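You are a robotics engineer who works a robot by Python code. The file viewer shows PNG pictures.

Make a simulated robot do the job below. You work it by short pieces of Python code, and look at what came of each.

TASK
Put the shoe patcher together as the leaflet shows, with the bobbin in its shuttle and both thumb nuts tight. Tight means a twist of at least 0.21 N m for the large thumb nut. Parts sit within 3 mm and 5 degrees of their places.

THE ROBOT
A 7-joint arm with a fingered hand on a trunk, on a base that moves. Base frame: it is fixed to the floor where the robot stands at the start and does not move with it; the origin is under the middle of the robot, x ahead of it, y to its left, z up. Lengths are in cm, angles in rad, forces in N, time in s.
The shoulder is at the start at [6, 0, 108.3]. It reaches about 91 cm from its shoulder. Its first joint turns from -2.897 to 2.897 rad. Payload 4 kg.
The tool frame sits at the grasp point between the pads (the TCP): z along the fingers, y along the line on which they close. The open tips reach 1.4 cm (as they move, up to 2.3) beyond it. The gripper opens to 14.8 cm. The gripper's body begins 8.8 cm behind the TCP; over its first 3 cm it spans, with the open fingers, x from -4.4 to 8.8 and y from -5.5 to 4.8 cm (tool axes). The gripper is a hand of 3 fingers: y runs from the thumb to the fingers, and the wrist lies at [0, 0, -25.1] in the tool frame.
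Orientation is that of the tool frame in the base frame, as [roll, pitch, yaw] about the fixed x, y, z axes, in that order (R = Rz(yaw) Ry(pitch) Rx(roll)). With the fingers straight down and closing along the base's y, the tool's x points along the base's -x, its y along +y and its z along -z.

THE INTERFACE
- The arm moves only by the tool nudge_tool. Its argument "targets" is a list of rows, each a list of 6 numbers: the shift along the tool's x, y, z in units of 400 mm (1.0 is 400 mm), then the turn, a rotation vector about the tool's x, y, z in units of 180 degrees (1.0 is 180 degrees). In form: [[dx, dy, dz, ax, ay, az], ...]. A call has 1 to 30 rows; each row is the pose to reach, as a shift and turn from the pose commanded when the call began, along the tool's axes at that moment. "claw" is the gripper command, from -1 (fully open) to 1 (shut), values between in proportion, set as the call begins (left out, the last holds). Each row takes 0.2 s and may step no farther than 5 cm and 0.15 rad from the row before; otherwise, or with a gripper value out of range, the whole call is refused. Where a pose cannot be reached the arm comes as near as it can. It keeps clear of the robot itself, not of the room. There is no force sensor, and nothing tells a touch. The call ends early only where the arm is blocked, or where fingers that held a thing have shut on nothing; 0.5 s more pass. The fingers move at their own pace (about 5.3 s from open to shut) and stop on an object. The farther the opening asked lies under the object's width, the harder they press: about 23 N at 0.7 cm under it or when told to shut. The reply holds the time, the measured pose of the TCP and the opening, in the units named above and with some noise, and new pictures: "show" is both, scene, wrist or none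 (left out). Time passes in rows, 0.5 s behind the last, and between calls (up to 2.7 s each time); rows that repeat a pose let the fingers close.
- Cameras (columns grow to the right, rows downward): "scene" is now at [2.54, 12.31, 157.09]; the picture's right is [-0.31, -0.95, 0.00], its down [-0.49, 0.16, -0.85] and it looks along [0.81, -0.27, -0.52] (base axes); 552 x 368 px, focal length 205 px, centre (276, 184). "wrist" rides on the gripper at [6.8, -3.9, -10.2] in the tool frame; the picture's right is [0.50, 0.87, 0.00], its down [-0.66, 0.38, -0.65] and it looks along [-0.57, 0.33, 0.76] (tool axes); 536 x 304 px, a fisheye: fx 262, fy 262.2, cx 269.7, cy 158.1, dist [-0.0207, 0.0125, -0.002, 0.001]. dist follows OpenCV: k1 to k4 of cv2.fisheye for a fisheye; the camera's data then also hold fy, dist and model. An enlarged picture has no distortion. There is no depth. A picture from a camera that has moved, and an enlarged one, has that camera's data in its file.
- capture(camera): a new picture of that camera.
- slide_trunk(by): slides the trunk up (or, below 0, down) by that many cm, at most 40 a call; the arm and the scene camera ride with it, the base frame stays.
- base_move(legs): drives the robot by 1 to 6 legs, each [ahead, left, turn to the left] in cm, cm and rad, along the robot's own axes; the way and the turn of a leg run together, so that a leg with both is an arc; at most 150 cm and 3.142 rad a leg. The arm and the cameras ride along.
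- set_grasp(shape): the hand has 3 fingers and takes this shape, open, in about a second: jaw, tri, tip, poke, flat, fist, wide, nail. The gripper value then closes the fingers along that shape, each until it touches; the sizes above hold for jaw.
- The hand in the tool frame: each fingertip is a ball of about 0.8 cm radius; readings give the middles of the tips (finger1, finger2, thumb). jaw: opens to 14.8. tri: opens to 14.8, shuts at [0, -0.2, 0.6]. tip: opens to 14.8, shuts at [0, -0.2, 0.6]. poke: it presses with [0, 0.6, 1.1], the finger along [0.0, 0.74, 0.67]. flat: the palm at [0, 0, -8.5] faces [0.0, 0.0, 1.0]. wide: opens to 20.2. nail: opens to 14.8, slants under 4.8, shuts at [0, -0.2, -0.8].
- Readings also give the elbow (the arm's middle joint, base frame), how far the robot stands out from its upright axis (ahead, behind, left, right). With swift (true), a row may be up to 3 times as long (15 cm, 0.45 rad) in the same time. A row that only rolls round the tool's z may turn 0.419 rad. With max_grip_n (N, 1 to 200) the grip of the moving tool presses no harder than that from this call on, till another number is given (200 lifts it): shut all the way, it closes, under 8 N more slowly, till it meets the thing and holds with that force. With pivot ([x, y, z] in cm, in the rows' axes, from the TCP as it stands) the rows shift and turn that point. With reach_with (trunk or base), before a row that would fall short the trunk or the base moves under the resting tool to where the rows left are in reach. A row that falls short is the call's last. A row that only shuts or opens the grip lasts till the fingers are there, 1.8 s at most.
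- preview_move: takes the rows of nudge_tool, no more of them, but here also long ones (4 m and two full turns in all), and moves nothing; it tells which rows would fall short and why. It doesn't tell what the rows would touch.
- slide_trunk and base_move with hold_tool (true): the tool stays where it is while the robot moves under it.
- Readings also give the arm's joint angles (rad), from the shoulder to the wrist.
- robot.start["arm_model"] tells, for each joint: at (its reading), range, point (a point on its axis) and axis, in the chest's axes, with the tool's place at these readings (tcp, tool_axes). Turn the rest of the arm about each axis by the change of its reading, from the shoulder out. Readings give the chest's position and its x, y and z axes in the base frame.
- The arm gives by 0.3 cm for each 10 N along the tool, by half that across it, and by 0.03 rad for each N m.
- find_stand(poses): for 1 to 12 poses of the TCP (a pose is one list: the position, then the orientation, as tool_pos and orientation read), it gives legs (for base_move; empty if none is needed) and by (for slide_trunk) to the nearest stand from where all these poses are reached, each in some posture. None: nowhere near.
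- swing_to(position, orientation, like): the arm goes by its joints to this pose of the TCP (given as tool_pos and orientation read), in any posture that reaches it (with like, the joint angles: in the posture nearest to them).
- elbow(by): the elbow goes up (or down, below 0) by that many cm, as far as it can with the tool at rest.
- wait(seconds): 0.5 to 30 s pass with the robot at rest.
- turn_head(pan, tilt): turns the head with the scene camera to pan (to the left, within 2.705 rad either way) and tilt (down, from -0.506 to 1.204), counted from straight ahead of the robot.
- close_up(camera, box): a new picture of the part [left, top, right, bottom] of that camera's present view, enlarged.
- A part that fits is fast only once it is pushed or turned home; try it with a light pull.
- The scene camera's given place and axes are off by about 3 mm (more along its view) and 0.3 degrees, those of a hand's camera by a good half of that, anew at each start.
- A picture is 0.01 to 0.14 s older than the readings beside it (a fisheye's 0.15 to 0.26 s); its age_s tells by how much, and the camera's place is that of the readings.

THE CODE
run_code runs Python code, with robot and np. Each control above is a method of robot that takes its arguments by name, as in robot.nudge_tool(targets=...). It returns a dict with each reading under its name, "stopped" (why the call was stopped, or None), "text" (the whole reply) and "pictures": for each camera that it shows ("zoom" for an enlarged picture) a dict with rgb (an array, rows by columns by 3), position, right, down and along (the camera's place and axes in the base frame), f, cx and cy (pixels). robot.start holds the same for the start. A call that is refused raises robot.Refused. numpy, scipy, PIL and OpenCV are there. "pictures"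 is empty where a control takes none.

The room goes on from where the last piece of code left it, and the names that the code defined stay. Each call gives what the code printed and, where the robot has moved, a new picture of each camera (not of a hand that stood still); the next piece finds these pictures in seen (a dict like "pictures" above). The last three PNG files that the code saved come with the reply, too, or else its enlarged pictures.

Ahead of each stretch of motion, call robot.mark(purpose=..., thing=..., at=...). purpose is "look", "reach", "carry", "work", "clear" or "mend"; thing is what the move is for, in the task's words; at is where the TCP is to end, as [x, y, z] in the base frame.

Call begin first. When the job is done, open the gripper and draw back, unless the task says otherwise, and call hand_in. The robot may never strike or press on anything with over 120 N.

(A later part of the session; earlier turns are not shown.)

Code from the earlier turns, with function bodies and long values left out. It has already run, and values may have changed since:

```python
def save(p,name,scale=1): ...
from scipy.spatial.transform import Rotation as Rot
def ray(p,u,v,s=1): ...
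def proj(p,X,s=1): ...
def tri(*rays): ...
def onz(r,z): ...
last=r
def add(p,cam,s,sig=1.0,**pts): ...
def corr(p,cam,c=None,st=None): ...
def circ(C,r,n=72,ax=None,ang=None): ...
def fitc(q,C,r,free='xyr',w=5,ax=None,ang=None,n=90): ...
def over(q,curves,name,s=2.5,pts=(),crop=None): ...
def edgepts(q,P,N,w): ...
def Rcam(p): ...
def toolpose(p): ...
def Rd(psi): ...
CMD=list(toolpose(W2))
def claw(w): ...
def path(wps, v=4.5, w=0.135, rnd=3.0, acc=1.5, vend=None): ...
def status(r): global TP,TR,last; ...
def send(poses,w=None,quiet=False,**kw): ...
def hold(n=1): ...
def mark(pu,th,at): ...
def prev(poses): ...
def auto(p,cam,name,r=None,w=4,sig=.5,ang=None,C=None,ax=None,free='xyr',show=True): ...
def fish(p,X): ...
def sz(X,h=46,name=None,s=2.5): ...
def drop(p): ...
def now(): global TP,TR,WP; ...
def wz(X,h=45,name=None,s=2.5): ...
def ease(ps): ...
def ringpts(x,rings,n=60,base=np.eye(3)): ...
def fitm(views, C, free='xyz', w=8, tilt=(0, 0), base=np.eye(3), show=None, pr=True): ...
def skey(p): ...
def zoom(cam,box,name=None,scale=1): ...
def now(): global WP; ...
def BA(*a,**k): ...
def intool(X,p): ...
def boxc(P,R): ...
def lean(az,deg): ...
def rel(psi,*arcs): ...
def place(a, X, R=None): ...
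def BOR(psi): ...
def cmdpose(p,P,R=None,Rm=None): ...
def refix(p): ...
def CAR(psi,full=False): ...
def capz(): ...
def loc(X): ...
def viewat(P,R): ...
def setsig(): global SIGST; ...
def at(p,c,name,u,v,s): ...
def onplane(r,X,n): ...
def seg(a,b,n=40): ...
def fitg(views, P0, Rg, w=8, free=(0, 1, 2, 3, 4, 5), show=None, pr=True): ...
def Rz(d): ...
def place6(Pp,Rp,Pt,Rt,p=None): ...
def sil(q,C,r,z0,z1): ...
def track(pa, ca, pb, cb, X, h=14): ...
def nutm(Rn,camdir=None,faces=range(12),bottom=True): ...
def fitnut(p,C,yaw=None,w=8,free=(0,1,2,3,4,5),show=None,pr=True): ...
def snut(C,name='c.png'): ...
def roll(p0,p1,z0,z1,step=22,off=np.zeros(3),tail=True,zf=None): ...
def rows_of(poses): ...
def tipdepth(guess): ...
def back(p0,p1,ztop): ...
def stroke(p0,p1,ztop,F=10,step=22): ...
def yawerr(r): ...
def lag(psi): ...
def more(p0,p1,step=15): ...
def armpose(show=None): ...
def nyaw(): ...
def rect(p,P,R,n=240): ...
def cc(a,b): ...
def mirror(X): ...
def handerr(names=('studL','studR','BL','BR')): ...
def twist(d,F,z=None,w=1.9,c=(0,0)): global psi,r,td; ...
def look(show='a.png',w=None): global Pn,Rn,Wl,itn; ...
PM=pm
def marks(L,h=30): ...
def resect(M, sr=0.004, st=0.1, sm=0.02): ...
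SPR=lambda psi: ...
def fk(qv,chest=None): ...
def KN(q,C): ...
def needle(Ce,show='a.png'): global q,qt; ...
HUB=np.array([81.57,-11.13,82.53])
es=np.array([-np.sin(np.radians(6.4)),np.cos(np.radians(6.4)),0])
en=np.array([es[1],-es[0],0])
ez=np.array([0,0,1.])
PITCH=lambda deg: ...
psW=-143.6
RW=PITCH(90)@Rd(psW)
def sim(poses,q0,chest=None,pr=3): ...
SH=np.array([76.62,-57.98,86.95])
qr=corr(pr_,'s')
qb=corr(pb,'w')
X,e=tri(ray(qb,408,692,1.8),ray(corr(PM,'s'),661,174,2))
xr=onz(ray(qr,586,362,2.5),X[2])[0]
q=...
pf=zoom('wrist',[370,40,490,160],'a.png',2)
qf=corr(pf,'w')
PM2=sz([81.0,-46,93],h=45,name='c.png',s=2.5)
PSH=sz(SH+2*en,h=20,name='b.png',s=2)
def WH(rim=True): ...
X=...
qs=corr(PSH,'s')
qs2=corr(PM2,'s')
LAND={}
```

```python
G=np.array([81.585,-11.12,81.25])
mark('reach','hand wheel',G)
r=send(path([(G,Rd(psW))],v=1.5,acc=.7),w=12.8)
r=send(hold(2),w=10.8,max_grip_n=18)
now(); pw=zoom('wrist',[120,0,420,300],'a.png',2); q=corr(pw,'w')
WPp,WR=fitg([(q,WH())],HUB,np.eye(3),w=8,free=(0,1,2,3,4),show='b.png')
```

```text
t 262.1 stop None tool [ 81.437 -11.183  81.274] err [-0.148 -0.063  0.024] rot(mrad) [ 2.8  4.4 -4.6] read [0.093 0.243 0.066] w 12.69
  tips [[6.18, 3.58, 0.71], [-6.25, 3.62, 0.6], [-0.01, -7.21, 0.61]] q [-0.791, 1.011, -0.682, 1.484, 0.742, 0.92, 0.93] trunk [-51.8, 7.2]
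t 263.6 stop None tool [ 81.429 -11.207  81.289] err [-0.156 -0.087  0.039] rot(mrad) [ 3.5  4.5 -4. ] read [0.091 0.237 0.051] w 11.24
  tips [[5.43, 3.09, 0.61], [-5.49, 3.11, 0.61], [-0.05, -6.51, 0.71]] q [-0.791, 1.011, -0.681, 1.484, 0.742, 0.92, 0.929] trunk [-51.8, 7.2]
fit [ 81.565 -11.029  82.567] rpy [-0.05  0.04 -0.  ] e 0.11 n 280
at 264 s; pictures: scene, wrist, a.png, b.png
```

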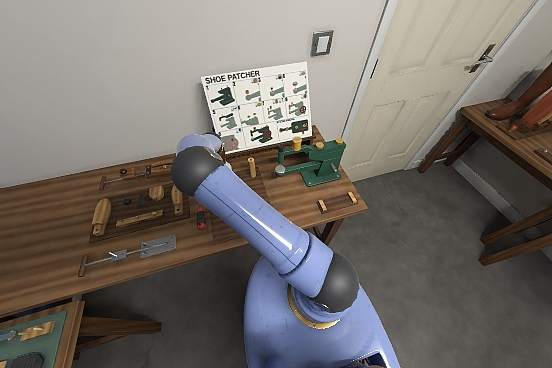

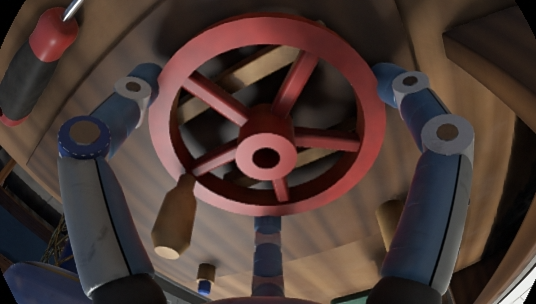

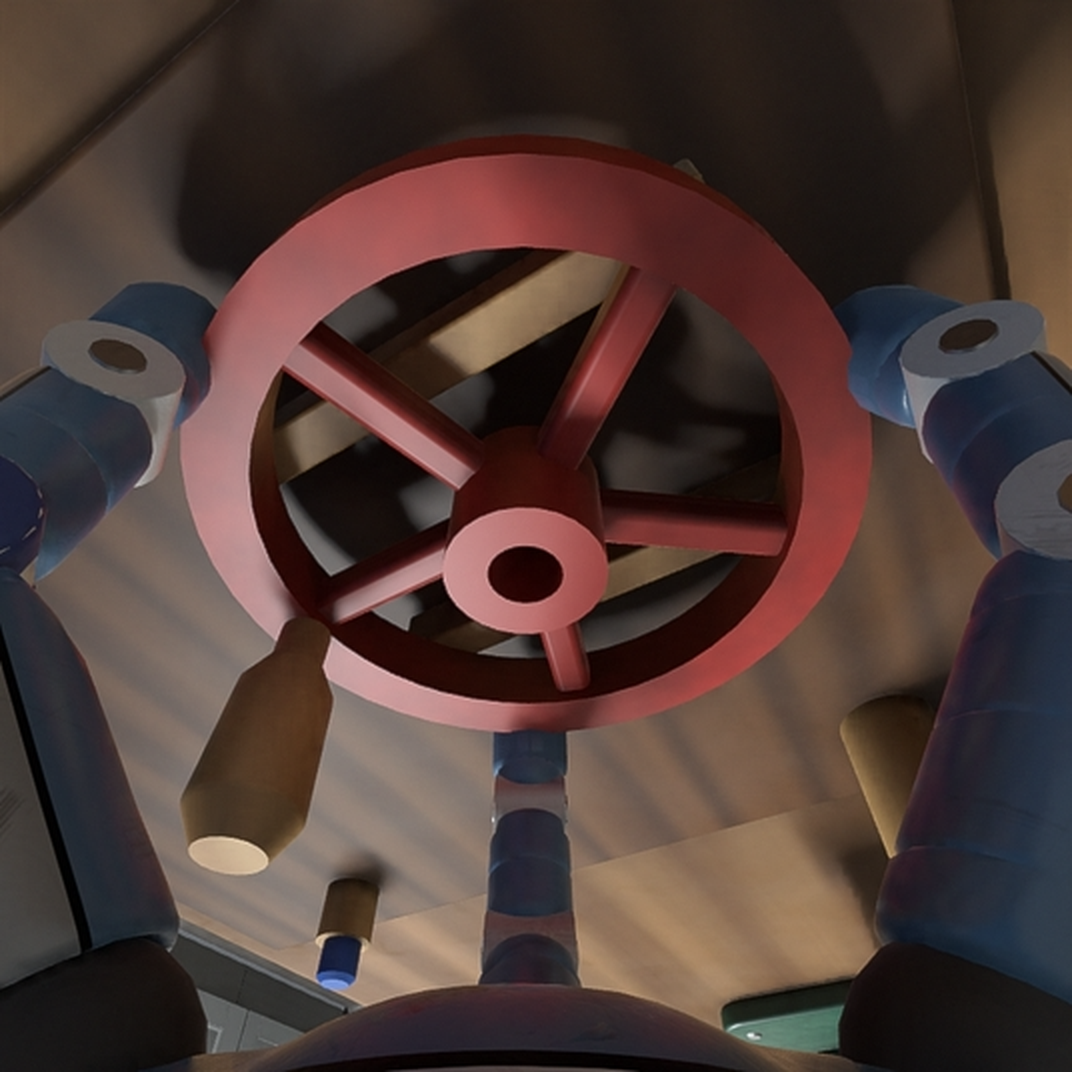

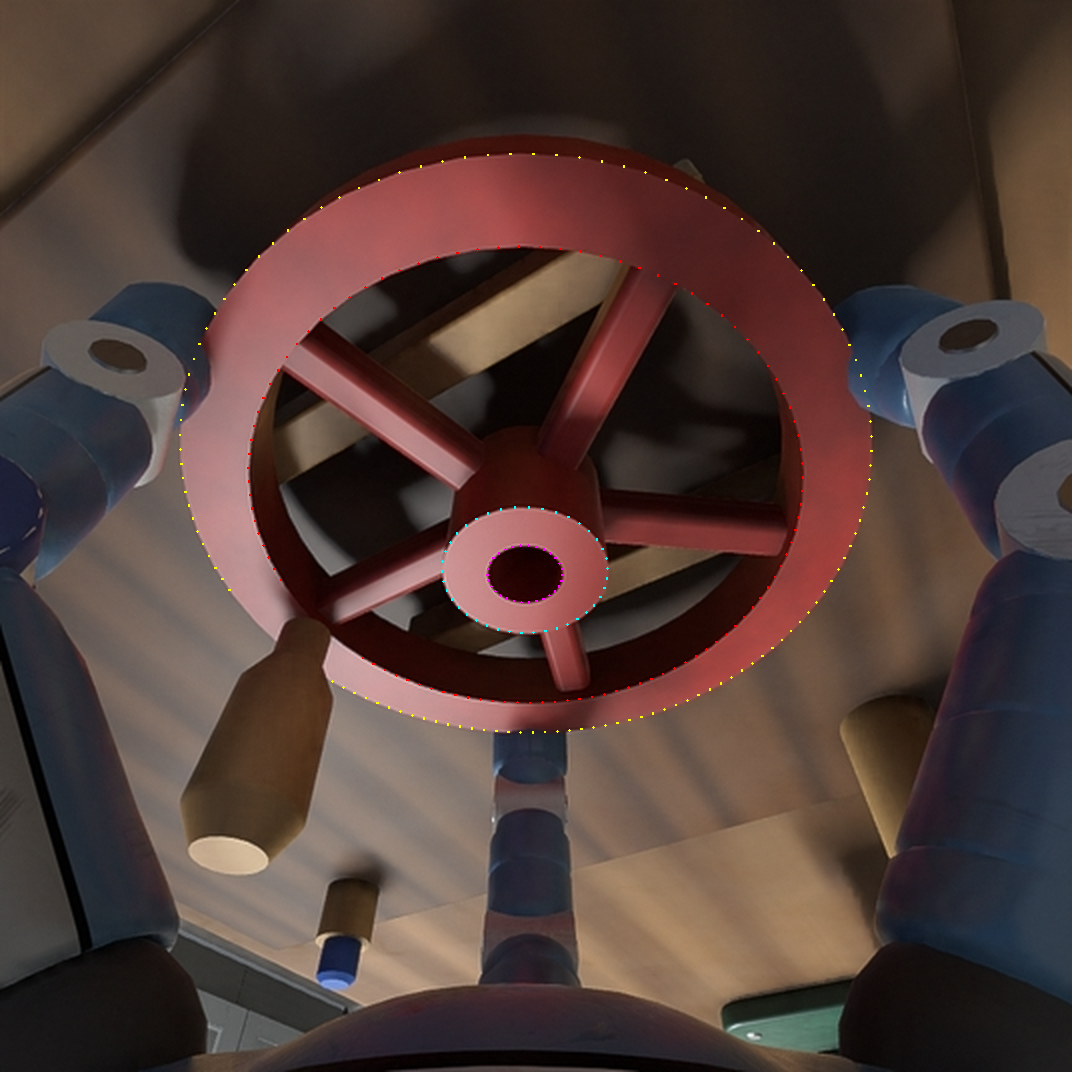

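```python
WIN=(CMD[1].T@(WPp-CMD[0]),CMD[1].T@WR)
hx=np.array([np.cos(.115),np.sin(.115),0]); hy=np.array([-hx[1],hx[0],0])
keep=[CMD[0].copy(),CMD[1].copy()]
L1=np.array([80.5,-11.3,88.5])
for b,s in ((20,12),(22,5),(18,18)):
    D=-b*hx-s*hy; print('--',b,s,(L1+D).round(1))
    ps=path([(L1,None),(np.array([67,-42,93])-D,PITCH(45)@Rd(psW)),(SH-6.5*en+[0,0,3]-D,RW),(SH-4*en-D,RW),(SH+3*en-D,RW)],w=.1)
    o=sim(ps,last['joint angles'],pr=3); prev(ps)
```

```text
-- 20 12 [ 62.  -25.5  88.5]
[ 81. -11.  82.] [-0.8   1.   -0.69  1.49  0.73  0.93  0.93] margin 1.06 elbow [ 54. -13. 124.] wrist [ 81. -11. 107.]
[ 81. -13.  89.] [-0.88  0.8  -0.78  1.65  0.68  0.87  0.9 ] margin 0.92 elbow [ 50. -15. 130.] wrist [ 79. -14. 114.]
[ 83. -19.  91.] [-0.84  0.61 -0.74  1.96  0.79  0.42  0.64] margin 0.6 elbow [ 48. -20. 135.] wrist [ 74. -21. 114.]
[ 85. -26.  92.] [ 0.1   0.42  0.24  2.2   0.82 -0.22  0.28] margin 0.36 elbow [ 51. -34. 138.] wrist [ 69. -27. 112.]
[ 86. -32.  92.] [ 0.59  0.57  0.58  2.36  0.17 -0.69  0.62] margin 0.21 elbow [ 53. -43. 135.] wrist [ 66. -34. 107.]
[ 87. -38.  91.] [ 0.77  0.83  0.52  2.37 -0.26 -1.12  0.67] margin 0.2 elbow [ 56. -51. 129.] wrist [ 64. -40.  99.]
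[ 89. -44.  90.] [ 0.88  1.09  0.4   2.2  -0.63 -1.42  0.7 ] margin 0.37 elbow [ 58. -56. 121.] wrist [ 64. -47.  91.]
[ 97. -44.  87.] [ 0.77  1.24  0.43  1.86 -0.59 -1.28  0.75] margin 0.71 elbow [ 61. -54. 116.] wrist [ 72. -46.  87.]
[ 98. -43.  87.] [ 0.76  1.25  0.44  1.83 -0.58 -1.26  0.76] margin 0.74 elbow [ 61. -54. 116.] wrist [ 73. -46.  87.]
23 every row is in reach
fingertips at the last pose, as now bent (base frame): [[98.7, -43.2, 93.3], [99.4, -48.7, 83.7], [98.2, -37.7, 83.7]]
-- 22 5 [ 59.2 -18.8  88.5]
[ 81. -11.  82.] [-0.8   1.   -0.69  1.49  0.73  0.93  0.93] margin 1.06 elbow [ 54. -13. 124.] wrist [ 81. -11. 107.]
[ 81. -14.  89.] [-0.86  0.8  -0.78  1.65  0.68  0.87  0.88] margin 0.91 elbow [ 51. -16. 130.] wrist [ 79. -14. 114.]
[ 84. -23.  91.] [-0.73  0.6  -0.71  1.95  0.82  0.42  0.53] margin 0.61 elbow [ 50. -21. 135.] wrist [ 75. -24. 114.]
[ 87. -31.  92.] [ 0.51  0.5   0.54  2.15  0.95 -0.22 -0.06] margin 0.42 elbow [ 52. -41. 137.] wrist [ 72. -33. 112.]
[ 89. -38.  92.] [ 1.05  0.79  0.93  2.25  0.23 -0.59  0.2 ] margin 0.31 elbow [ 51. -54. 131.] wrist [ 69. -41. 107.]
[ 90. -45.  91.] [ 1.29  1.13  0.95  2.22 -0.31 -0.79  0.23] margin 0.34 elbow [ 49. -63. 121.] wrist [ 66. -47.  99.]
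[ 91. -51.  90.] [ 1.45  1.46  0.93  2.02 -0.88 -0.82  0.37] margin 0.54 elbow [ 45. -68. 110.] wrist [ 67. -53.  91.]
[100. -50.  87.] [ 1.24  1.6   0.97  1.67 -0.94 -0.74  0.46] margin 0.46 elbow [ 51. -65. 105.] wrist [ 75. -53.  87.]
[101. -50.  87.] [ 1.22  1.6   0.97  1.64 -0.93 -0.73  0.47] margin 0.46 elbow [ 52. -64. 105.] wrist [ 76. -53.  87.]
23 every row is in reach
fingertips at the last pose, as now bent (base frame): [[101.5, -49.9, 93.3], [102.1, -55.4, 83.7], [101.0, -44.4, 83.7]]
-- 18 18 [ 64.7 -31.2  88.5]
[ 81. -11.  82.] [-0.8   1.   -0.69  1.49  0.73  0.93  0.93] margin 1.06 elbow [ 54. -13. 124.] wrist [ 81. -11. 107.]
[ 81. -13.  89.] [-0.89  0.81 -0.78  1.65  0.68  0.87  0.92] margin 0.92 elbow [ 50. -15. 130.] wrist [ 78. -13. 114.]
[ 82. -17.  91.] [-0.94  0.62 -0.77  1.97  0.77  0.42  0.73] margin 0.6 elbow [ 47. -18. 134.] wrist [ 72. -18. 114.]
[ 82. -21.  92.] [-0.35  0.4  -0.1   2.23  0.79 -0.19  0.5 ] margin 0.34 elbow [ 49. -29. 138.] wrist [ 67. -22. 112.]
[ 84. -26.  92.] [ 0.05  0.47  0.2   2.42  0.24 -0.73  0.87] margin 0.14 elbow [ 52. -34. 137.] wrist [ 63. -28. 107.]
[ 85. -32.  91.] [ 0.2   0.73  0.12  2.47 -0.08 -1.3   0.96] margin 0.1 elbow [ 59. -37. 131.] wrist [ 61. -35.  99.]
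[ 86. -38.  90.] [ 0.32  1.02  0.01  2.32 -0.32 -1.74  0.97] margin 0.24 elbow [ 64. -42. 123.] wrist [ 61. -41.  91.]
[ 95. -38.  87.] [ 0.3   1.14  0.05  1.99 -0.27 -1.55  1.01] margin 0.46 elbow [ 66. -41. 119.] wrist [ 70. -41.  87.]
[ 95. -38.  87.] [ 0.29  1.14  0.05  1.96 -0.27 -1.53  1.01] margin 0.48 elbow [ 66. -41. 119.] wrist [ 71. -40.  87.]
23 every row is in reach
fingertips at the last pose, as now bent (base frame): [[96.1, -37.5, 93.3], [96.7, -42.9, 83.8], [95.6, -31.9, 83.7]]
at 264 s; pictures: scene, wrist
```

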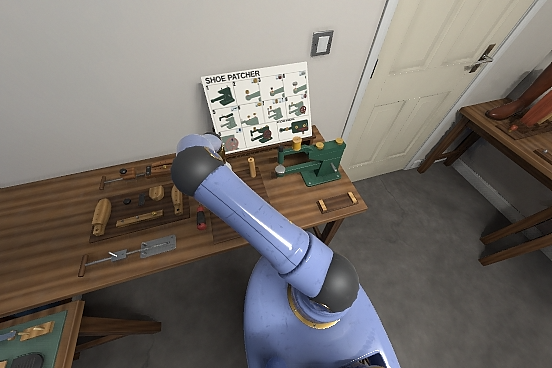

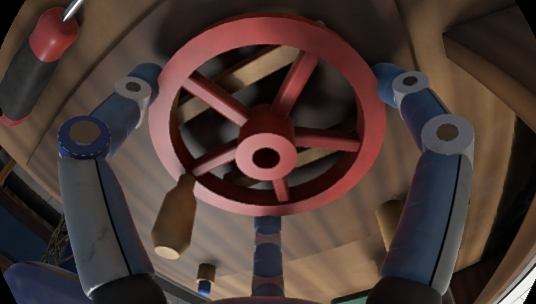

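```python
def fray(p,u,v):
    x=(u-269.7)/262;y=(v-158.1)/262.2; td=np.hypot(x,y); t=td; k=[-0.0207,0.0125,-0.002,0.001]
    for i in range(10): t=td/(1+k[0]*t**2+k[1]*t**4+k[2]*t**6+k[3]*t**8)
    return np.array(p['position']),Rcam(p)@np.array([np.sin(t)*x/td,np.sin(t)*y/td,np.cos(t)])
vp=viewat([80.68,-34.92,112.04],Rd(-155))
for n,uv in [('wall foot',(120,243)),('wall foot',(190,268)),('wall foot',(245,288)),('chair',(335,275)),('chair',(420,200)),('base edge',(125,115)),('floor',(125,190))]: print(n,onz(fray(vp,*uv),0).round(0))
```

```text
wall foot [-180. -121.    0.]
wall foot [-145. -198.    0.]
wall foot [-128. -277.    0.]
chair [ -17. -310.    0.]
chair [ 101. -226.    0.]
base edge [-27. -37.   0.]
floor [-88. -77.  -0.]
at 264 s; pictures: none, as the robot has not moved
```

```python
mark('carry','hand wheel',SH+3.2*en)
r=send(ease(path([(CMD[0]+[0,0,2.5],None),([80.0,-11.6,89],None)],v=2.5,acc=.7,rnd=2)))
def wheel(show='b.png',w=8):
    global q
    now(); q=corr(zoom('wrist',[120,0,420,300]),'w')
    P,R=fitg([(q,WH())],CMD[0]+CMD[1]@WIN[0],CMD[1]@WIN[1],w=w,pr=False,free=(0,1,2)+tuple(i+3 for i in range(3) if i!=np.argmax(abs(CMD[1][:,2]))),show=show)
    a=(CMD[1].T@(P-CMD[0]),CMD[1].T@R); print('in hand',a[0],a[1][:,2],'was',WIN[0],WIN[1][:,2]); return P,R,a
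WPp,WR,a=wheel()
if np.linalg.norm(a[0]-WIN[0])<.12:
    old=dict(last); CMDold=[CMD[0].copy(),CMD[1].copy()]; TPold=TP.copy(); TRold=TR.copy()
    r=robot.base_move(legs=[[-20,-8,0]]); print(r['text']); print(old['text'])
```

```text
t 265.5 stop None tool [ 79.924 -11.637  88.996] err [-0.076 -0.037 -0.004] rot(mrad) [ 2.1  0.3 -2.5] read [ 0.036  0.147 -0.036] w 11.26
  tips [[5.43, 3.09, 0.61], [-5.49, 3.11, 0.61], [-0.05, -6.51, 0.71]] q [-0.873, 0.85, -0.778, 1.55, 0.67, 1.023, 0.958] trunk [-51.8, 7.2]
in hand [ 0.032 -0.096 -1.277] [-0.005 -0.003 -1.   ] was [ 0.038 -0.085 -1.317] [ 0.001 -0.    -1.   ]
clock: 267.4
tool_pos: [61.26, -21.98, 88.91]
orientation: [-3.138, -0.001, 0.628]
width: 11.26
shape: jaw
fingertips: [[5.47, 3.19, 0.61], [-5.49, 3.09, 0.64], [-0.05, -6.51, 0.71]]
joint angles: [-0.873, 0.852, -0.777, 1.55, 0.67, 1.023, 0.96]
elbow: [32.19, -24.94, 128.49]
trunk travel left (down, up): [-51.8, 7.2]
robot x, y, heading: [9.19, -46.66, 0.109]
stands out: [62.6, 32.9, 31.9, 30.7]
chest position: [9.12, -46.64, 108.38]
chest axes: [[0.9938, 0.1115, 0.0001], [-0.1115, 0.9938, 0.0001], [-0.0001, -0.0001, 1.0]]
head pan, tilt: [-0.3, 0.949]
clock: 265.5
tool_pos: [79.96, -11.49, 88.96]
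orientation: [-3.137, 0.001, 0.634]
width: 11.26
shape: jaw
fingertips: [[5.43, 3.09, 0.61], [-5.49, 3.11, 0.61], [-0.05, -6.51, 0.71]]
joint angles: [-0.873, 0.85, -0.778, 1.55, 0.67, 1.023, 0.958]
elbow: [50.94, -14.47, 128.68]
joints allow a turn about the tool's z of: [2.269, -5.061]
trunk travel left (down, up): [-51.8, 7.2]
robot x, y, heading: [28.15, -36.5, 0.118]
stands out: [62.6, 34.3, 31.9, 32.3]
chest position: [28.06, -36.39, 108.31]
chest axes: [[0.9934, 0.1146, -0.0003], [-0.1146, 0.9934, -0.0002], [0.0003, 0.0003, 1.0]]
head pan, tilt: [-0.3, 0.949]
at 267 s; pictures: scene, wrist, b.png
```

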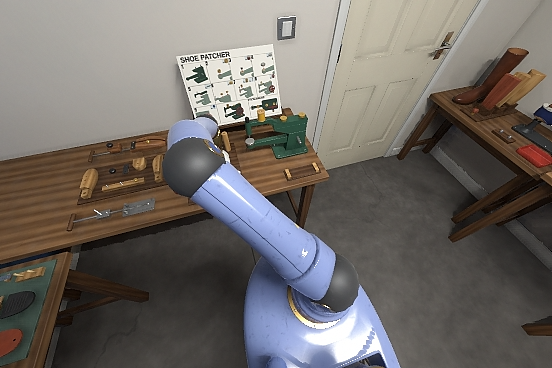

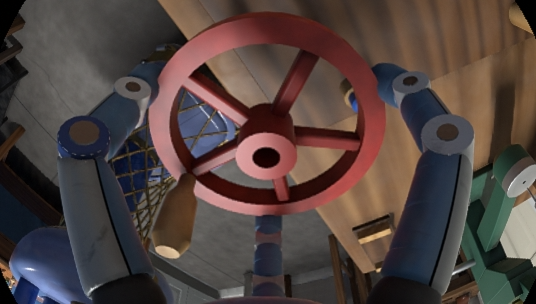

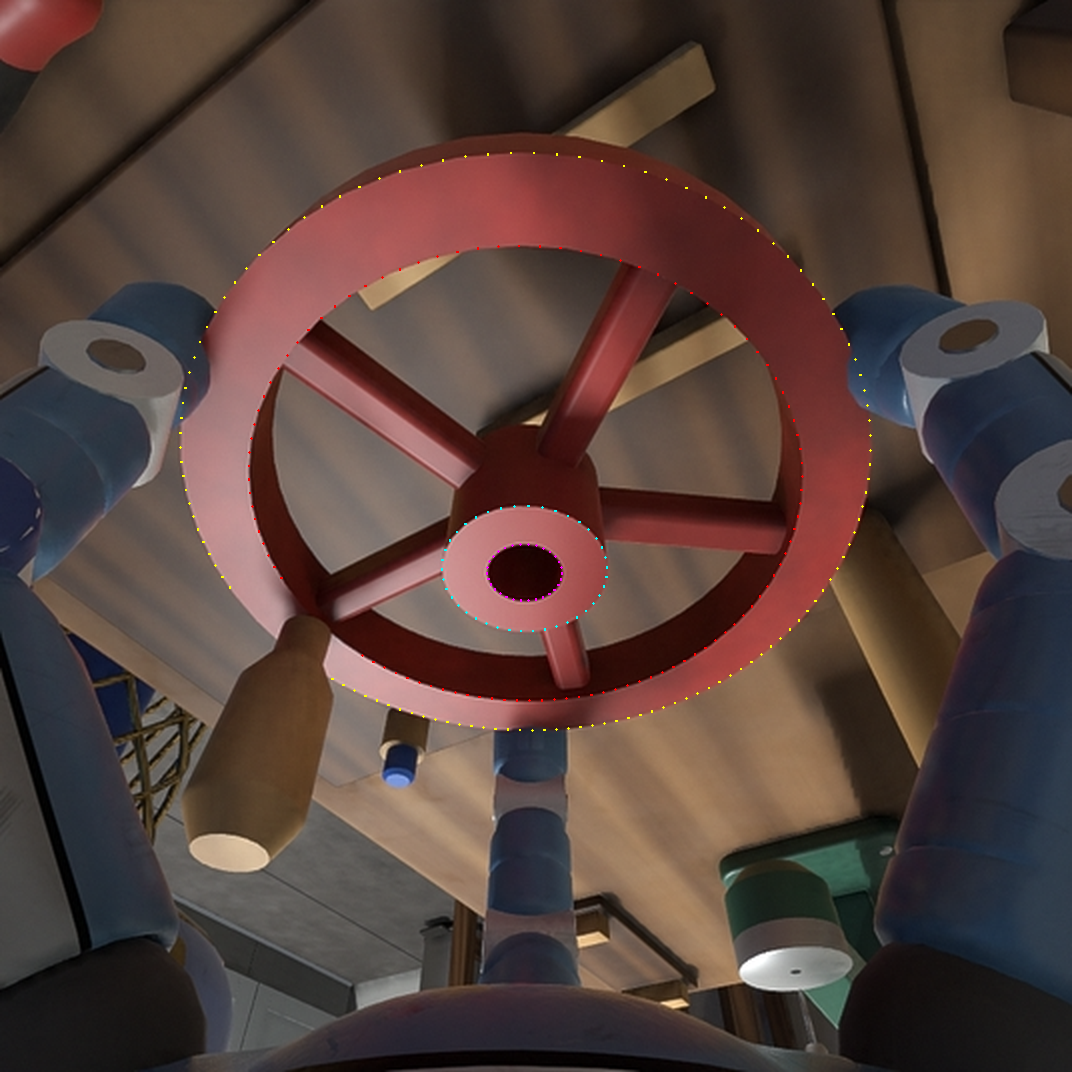

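```python
dy=np.degrees(np.arcsin(.1115)-np.arcsin(.1146)); c0=np.array([28.03,-36.41,108.33]); c1=np.array([9.12,-46.64,108.34])
CMD[0]=c1+Rz(dy)@(CMDold[0]-c0); CMD[1]=Rz(dy)@CMDold[1]; WIN=a
status(r); print(CMD[0])
# commanded pose as the robot has it, from previews
tips=np.array(r['fingertips']); rng=np.random.default_rng(0); A=[];B=[]
import re,json
for i in range(14):
    d=rng.uniform([-12,-12,-15],[12,12,3]); t=robot.preview_move(targets=[[*map(float,d/40),0,0,0]])
    if 'every row' in t['text']:
        F=np.array(json.loads(re.search(r'\[\[.*\]\]',t['text']).group(0))); A+=list(tips+d); B+=list(F)
A=np.array(A);B=np.array(B); Rk,_=Rot.align_vectors(B-B.mean(0),A-A.mean(0)); Pk=B.mean(0)-Rk.apply(A.mean(0))
print(len(A),Pk,(Rk*Rot.from_matrix(CMD[1]).inv()).as_rotvec()*1000,np.std(B-Pk-Rk.apply(A)))
PM3=sz([81.0,-46,93],h=40); qs3=corr(PM3,'s')
for n,f0 in LAND.items(): f=fitc(qs3,f0[:3],f0[3],'xy',w=7); print(n,(f[0]-f0).round(3),f[1:])
over(qs3,[circ(f[:3],f[3],40) for f in LAND.values()],'a.png',2.5)
```

```text
t 267.4 stop None tool [ 61.081 -22.113  88.925] err [-0.086 -0.121 -0.085] rot(mrad) [ 4.2  1.7 -3.3] read [ 0.179  0.133 -0.015] w 11.26
[ 61.167 -21.992  89.01 ]
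39 [ 61.217 -21.994  89.026] [ 2.249  1.071 -3.866] 0.04482299795539625
nutL [ 0.012 -0.027  0.     0.   ] (0.15, 90)
nutR [ 0.015 -0.031  0.     0.   ] (0.13, 87)
spool [ 0.036 -0.014  0.     0.   ] (0.16, 85)
cap [ 0.012 -0.025  0.     0.   ] (0.06, 90)
scrFL [-0.501  0.032  0.     0.   ] (0.36, 20)
scrFR [ 0.002 -0.044  0.     0.   ] (0.37, 90)
xhole [ 0.018 -0.023  0.     0.   ] (0.08, 90)
at 267 s; pictures: scene, wrist, a.png
```

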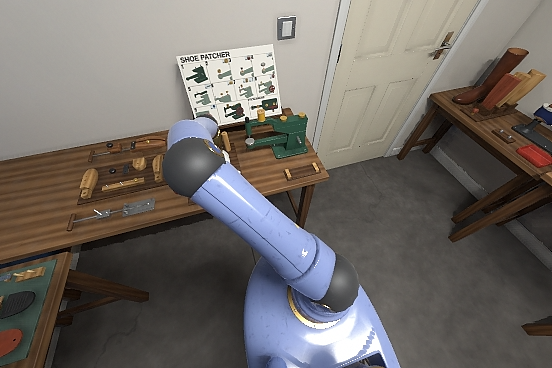

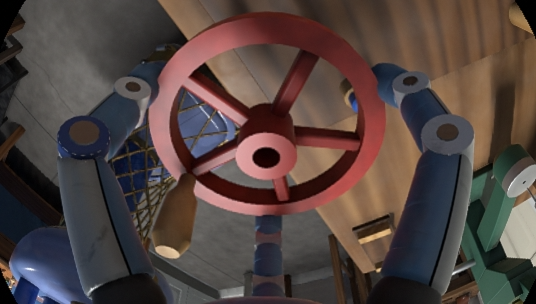

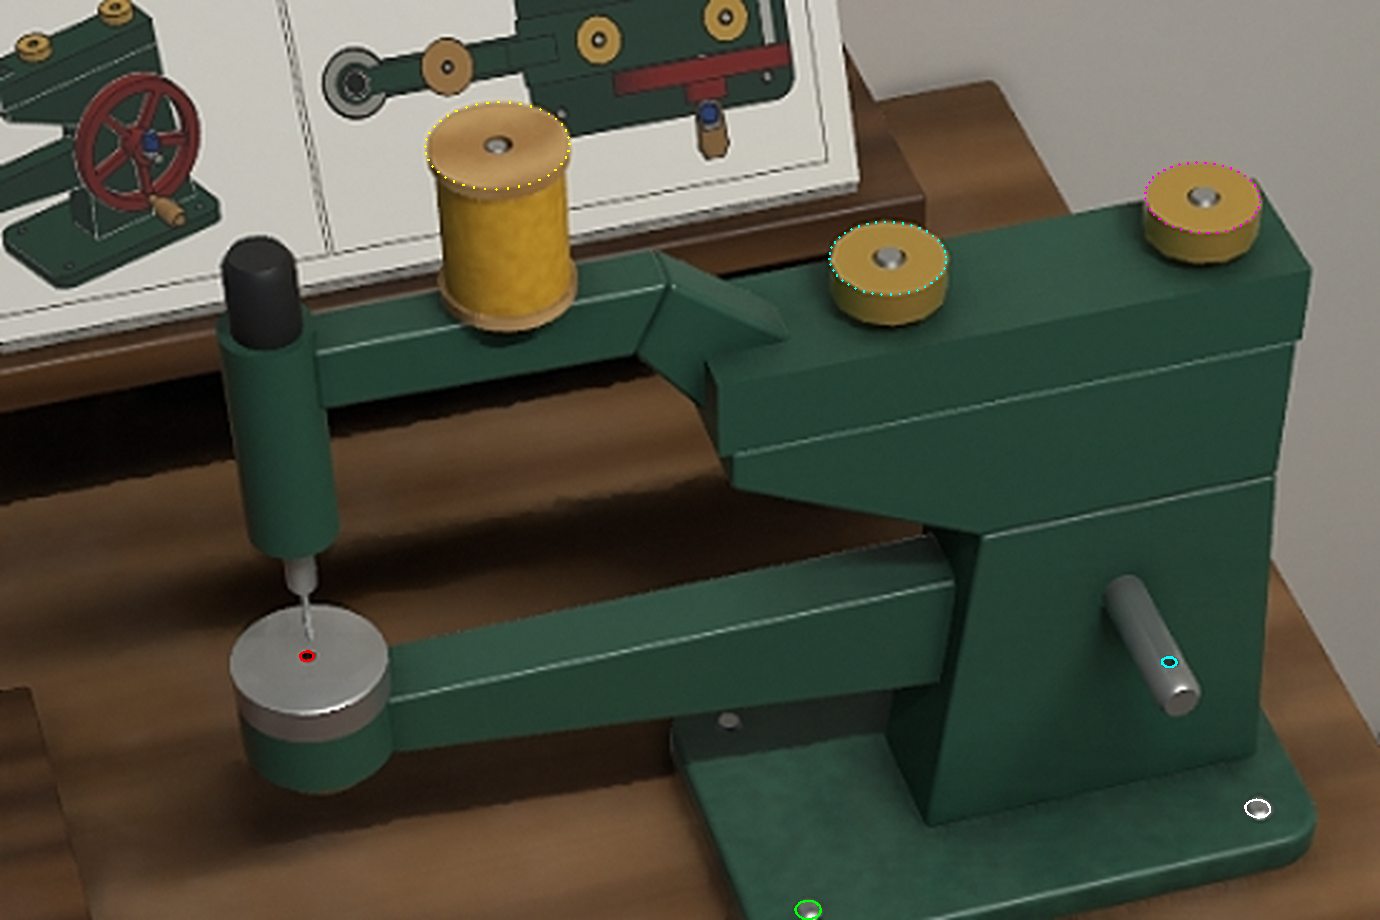

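```python
CMD[0]=Pk.copy(); CMD[1]=Rk.as_matrix()
RWH=PITCH(90)
def wpose(s,off=(0,0,0)):
    # tool pose with the hub's back s cm past the shaft's end
    return place6(CMD[0]+CMD[1]@WIN[0],CMD[1]@WIN[1],SH+(s-2.6)*en+np.array(off),RWH)
Pt,Rt=wpose(-3.7); print(Pt,Rt[:,2])
ps=ease(path([([67,-42,93],PITCH(45)@Rd(psW)),(Pt-1.2*en+[0,0,3],Rt),(Pt,Rt)],v=3.5,w=.11,acc=.8,rnd=3))
for p_,r_ in ps:
    C=p_+r_@WIN[0]; pts=np.concatenate([circ([0,0,-2.6],6,36),circ([0,0,-1.2],6,36),circ([-5.2,-.58,3.4],1,12)])@(r_@WIN[1]).T+C; print(p_.round(1),pts[:,2].min().round(1),end=' | ')
prev(ps)
r=send(ps)
WPp,WR,a=wheel()
p2=sz(SH,h=30,name='c.png',s=2)
```

```text
[ 71.639 -58.639  86.963] [ 0.994  0.111 -0.006]
[ 61.3 -22.4  89.1] 87.7 | [ 61.6 -23.3  89.3] 87.6 | [ 62.  -24.8  89.6] 87.6 | [ 62.6 -26.9  90. ] 87.5 | [ 63.4 -29.5  90.5] 87.5 | [ 64.2 -32.2  91.1] 87.5 | [ 64.9 -34.9  91.6] 87.5 | [ 65.7 -37.6  92.1] 87.6 | [ 66.5 -40.2  92.6] 87.7 | [ 67.1 -42.8  92.8] 87.5 | [ 67.6 -45.   92.5] 86.8 | [ 68.1 -47.3  92. ] 86.2 | [ 68.5 -49.5  91.6] 85.6 | [ 69.  -51.8  91.2] 85.1 | [ 69.5 -54.1  90.8] 84.7 | [ 69.9 -56.3  90.4] 84.3 | [ 70.3 -58.   90. ] 83.9 | [ 71.  -58.7  88.5] 82.2 | [ 71.5 -58.7  87.4] 81.1 | [ 71.6 -58.6  87. ] 80.8 | [ 71.6 -58.6  87. ] 80.7 | [ 71.6 -58.6  87. ] 80.7 | 22 every row is in reach
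fingertips at the last pose, as now bent (base frame): [[72.2, -58.6, 93.3], [72.8, -64.0, 83.7], [71.7, -52.9, 83.7]]
t 272.8 stop None tool [ 71.566 -58.616  87.02 ] err [-0.073  0.023  0.057] rot(mrad) [2.2 5.3 0.5] read [ 0.024 -0.004 -0.22 ] w 11.27
  tips [[5.47, 3.19, 0.61], [-5.49, 3.09, 0.64], [-0.05, -6.51, 0.71]] q [1.168, 1.307, 0.618, 2.035, -0.838, -1.171, 0.569] trunk [-51.8, 7.2]
in hand [ 0.005 -0.063 -1.305] [-0.001 -0.    -1.   ] was [ 0.032 -0.096 -1.277] [-0.005 -0.003 -1.   ]
at 273 s; pictures: scene, wrist, b.png, c.png
```

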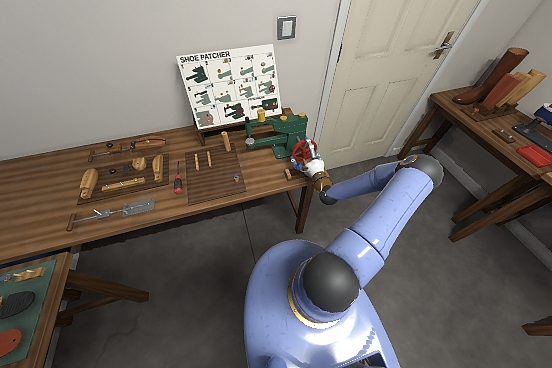

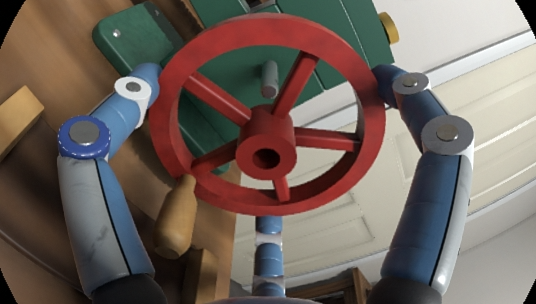

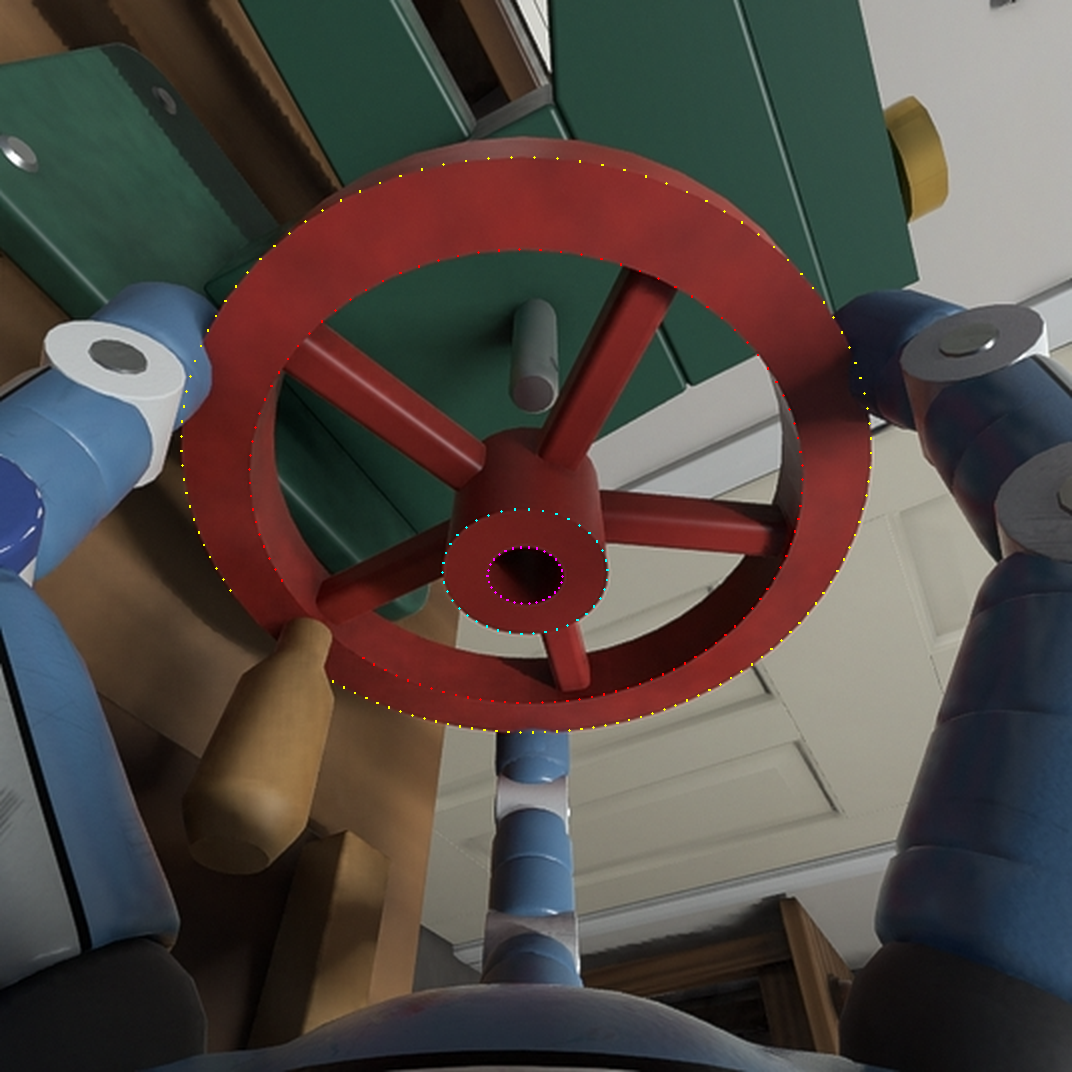

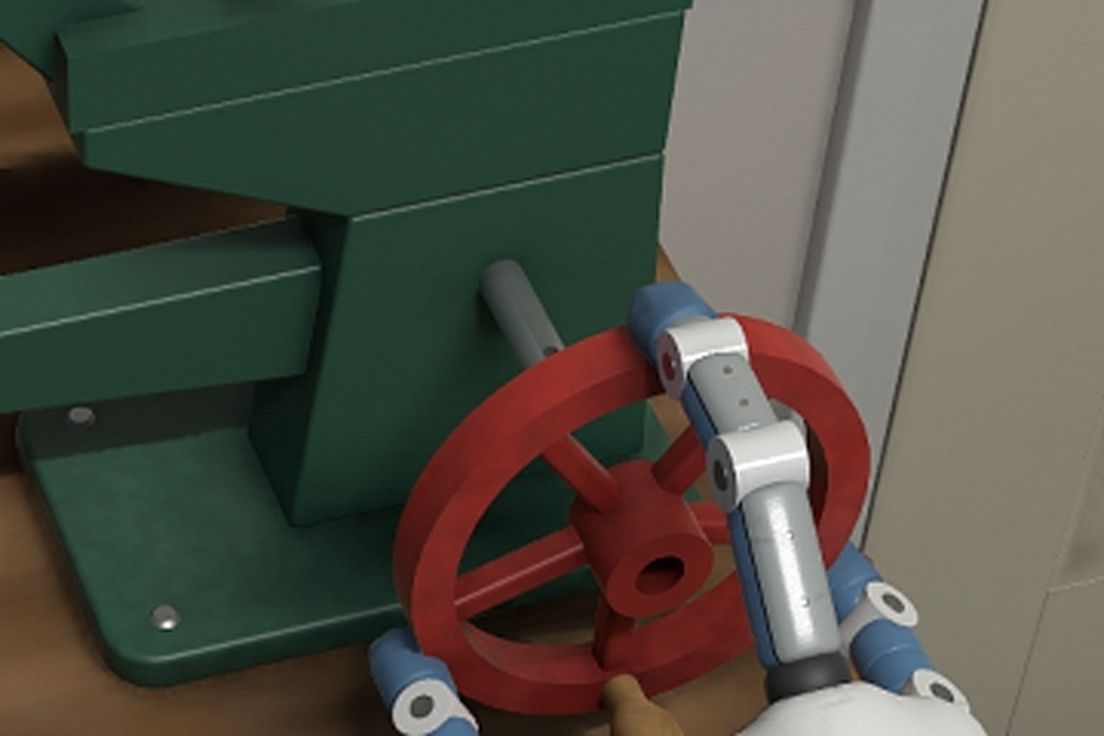

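```python
EM=np.stack([en,es,ez],1)
mf=lambda X:(EM.T@(np.asarray(X)-SH)).round(3)
def shaftw(show='a.png',end=True):
    qq=corr(wz(SH+1.5*en,h=32),'w')
    d=qq['position']-SH; a0=np.degrees(np.arctan2(-(d@es),d@ez))
    out={}
    if end:
        f=fitg([(qq,[circ([0,0,0],.475,60,en)])],SH+[0,0,.0],np.eye(3),w=22,free=(1,2),pr=False)[0]; out['end']=f; print('end',mf(f),'r',fitc(qq,f,.475,'r',w=3,ax=en))
    f0=out.get('end',SH)
    f=fitg([(qq,[circ([0,0,0],.597,60,en,(a0-95,a0+95))])],f0+4.62*en,np.eye(3),w=14,free=(1,2),pr=False)[0]; out['root']=f; print('root',mf(f))
    over(qq,[circ(f0,.475,40,en),circ(f,.597,40,en),circ(SH,.475,20,en)],show,2)
    return qq,out
qq,so=shaftw()
print('wheel (wrist)',mf(WPp),'axis',EM.T@WR[:,2],'cam',mf(qq['position']))
def wheels(P,R,show='b.png'):
    qs=corr(sz(P,h=24),'s')
    cs=[circ([0,0,0],1.397,50),circ([0,0,0],.635,40)]
    f=fitg([(qs,cs)],P,R,w=8,free=(1,2),pr=False)[0]; print('wheel (scene)',mf(f),'cam',mf(qs['position']))
    over(qs,[f+c@R.T for c in WH()],show,2); return f
fs=wheels(WPp,WR)
f=fitc(qs3,SH,.475,'yz',w=4,ax=en); print('shaft end (scene)',mf(f[0][:3]),f[1:]); SHs=f[0][:3]
```

```text
end [0.01  0.087 0.132] r (array([ 76.62 , -57.893,  87.082,   0.474]), 0.25, 89)
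root [4.63  0.085 0.127]
wheel (wrist) [-6.328 -0.042 -0.006] axis [-1.    -0.     0.005] cam [-15.24    6.589   4.161]
wheel (scene) [-6.34  -0.142 -0.222] cam [-64.569  31.705  66.78 ]
shaft end (scene) [-0.003 -0.029  0.037] (0.15, 86)
at 273 s; pictures: a.png, b.png
```

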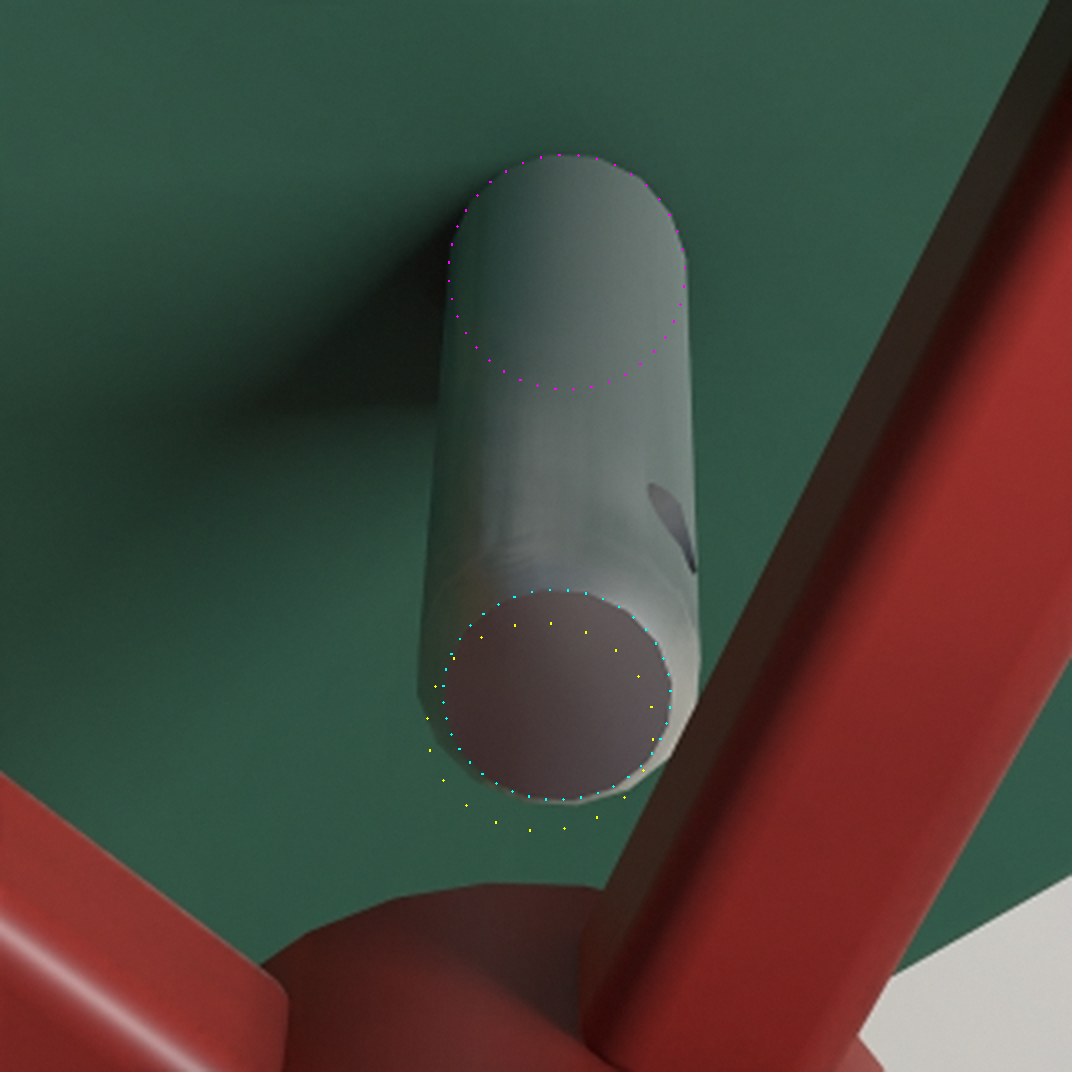

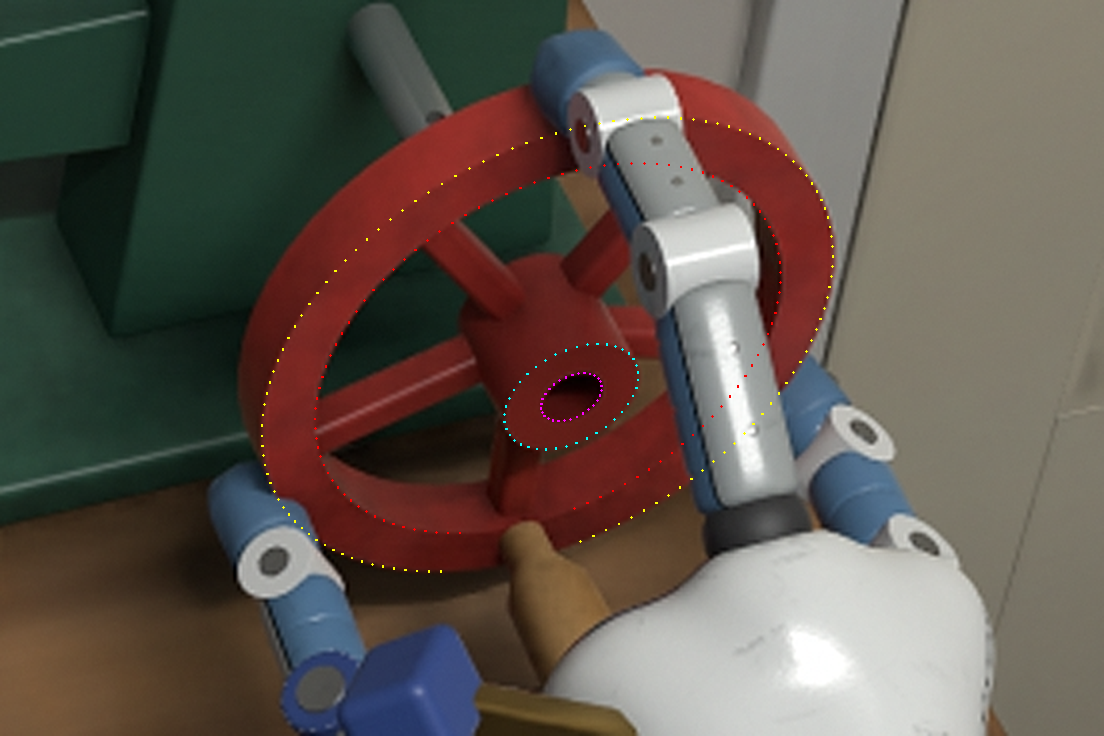

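```python
WIN=a
OFF=EM@np.array([.1,.01,.07])
Pt,Rt=wpose(-.55,OFF); Rt=Rot.from_rotvec(-0.003*es).as_matrix()@Rt
r=send(ease(path([(Pt,Rt)],v=1.0,acc=.4)))
def relate(end=False):
    global WPp,WR,a
    WPp,WR,a=wheel(None); qq,so=shaftw(end=end); fs=wheels(WPp,WR)
    cw=mf(qq['position']); ro=mf(so['root']); ww=mf(WPp); ws=mf(fs); cs=mf(qs3['position']); ss=mf(SHs)
    ax=EM.T@WR[:,2]; print('wheel (wrist)',ww,'axis',ax)
    kw=(ro-cw)[1:]/(ro-cw)[0]; ks=(ws-cs)[1:]/(ws-cs)[0]
    A=np.array([[1,0,-kw[0]],[0,1,-kw[1]],[1,0,-ks[0]],[0,1,-ks[1]]]); b=np.r_[(ro-ww)[1:],(ss-ws)[1:]]
    x=np.linalg.lstsq(A,b,rcond=None)[0]; print('shaft minus wheel (es,z)',x[:2],'further',x[2],'res',A@x-b,'hub front at',ww[0]-x[2]); return x
x=relate()
```

```text
t 274.5 stop None tool [ 74.766 -58.334  87.022] err [-0.126 -0.112 -0.024] rot(mrad) [0.6 5.7 0.4] read [-0.006  0.134 -0.092] w 11.29
  tips [[5.47, 3.19, 0.61], [-5.49, 3.09, 0.64], [-0.05, -6.51, 0.71]] q [1.112, 1.328, 0.644, 1.941, -0.805, -1.129, 0.588] trunk [-51.8, 7.2]
in hand [ 0.006 -0.063 -1.306] [ 0.  0. -1.] was [ 0.005 -0.063 -1.305] [-0.001 -0.    -1.   ]
root [4.635 0.133 0.125]
wheel (scene) [-3.07  -0.16  -0.167] cam [-64.569  31.705  66.78 ]
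wheel (wrist) [-3.051  0.01   0.066] axis [-1.    -0.    -0.002]
shaft minus wheel (es,z) [0.05  0.019] further 0.1692622219848402 res [-0.007  0.001  0.007 -0.001] hub front at -3.2202622219848402
at 275 s; pictures: scene, wrist, a.png, b.png
```

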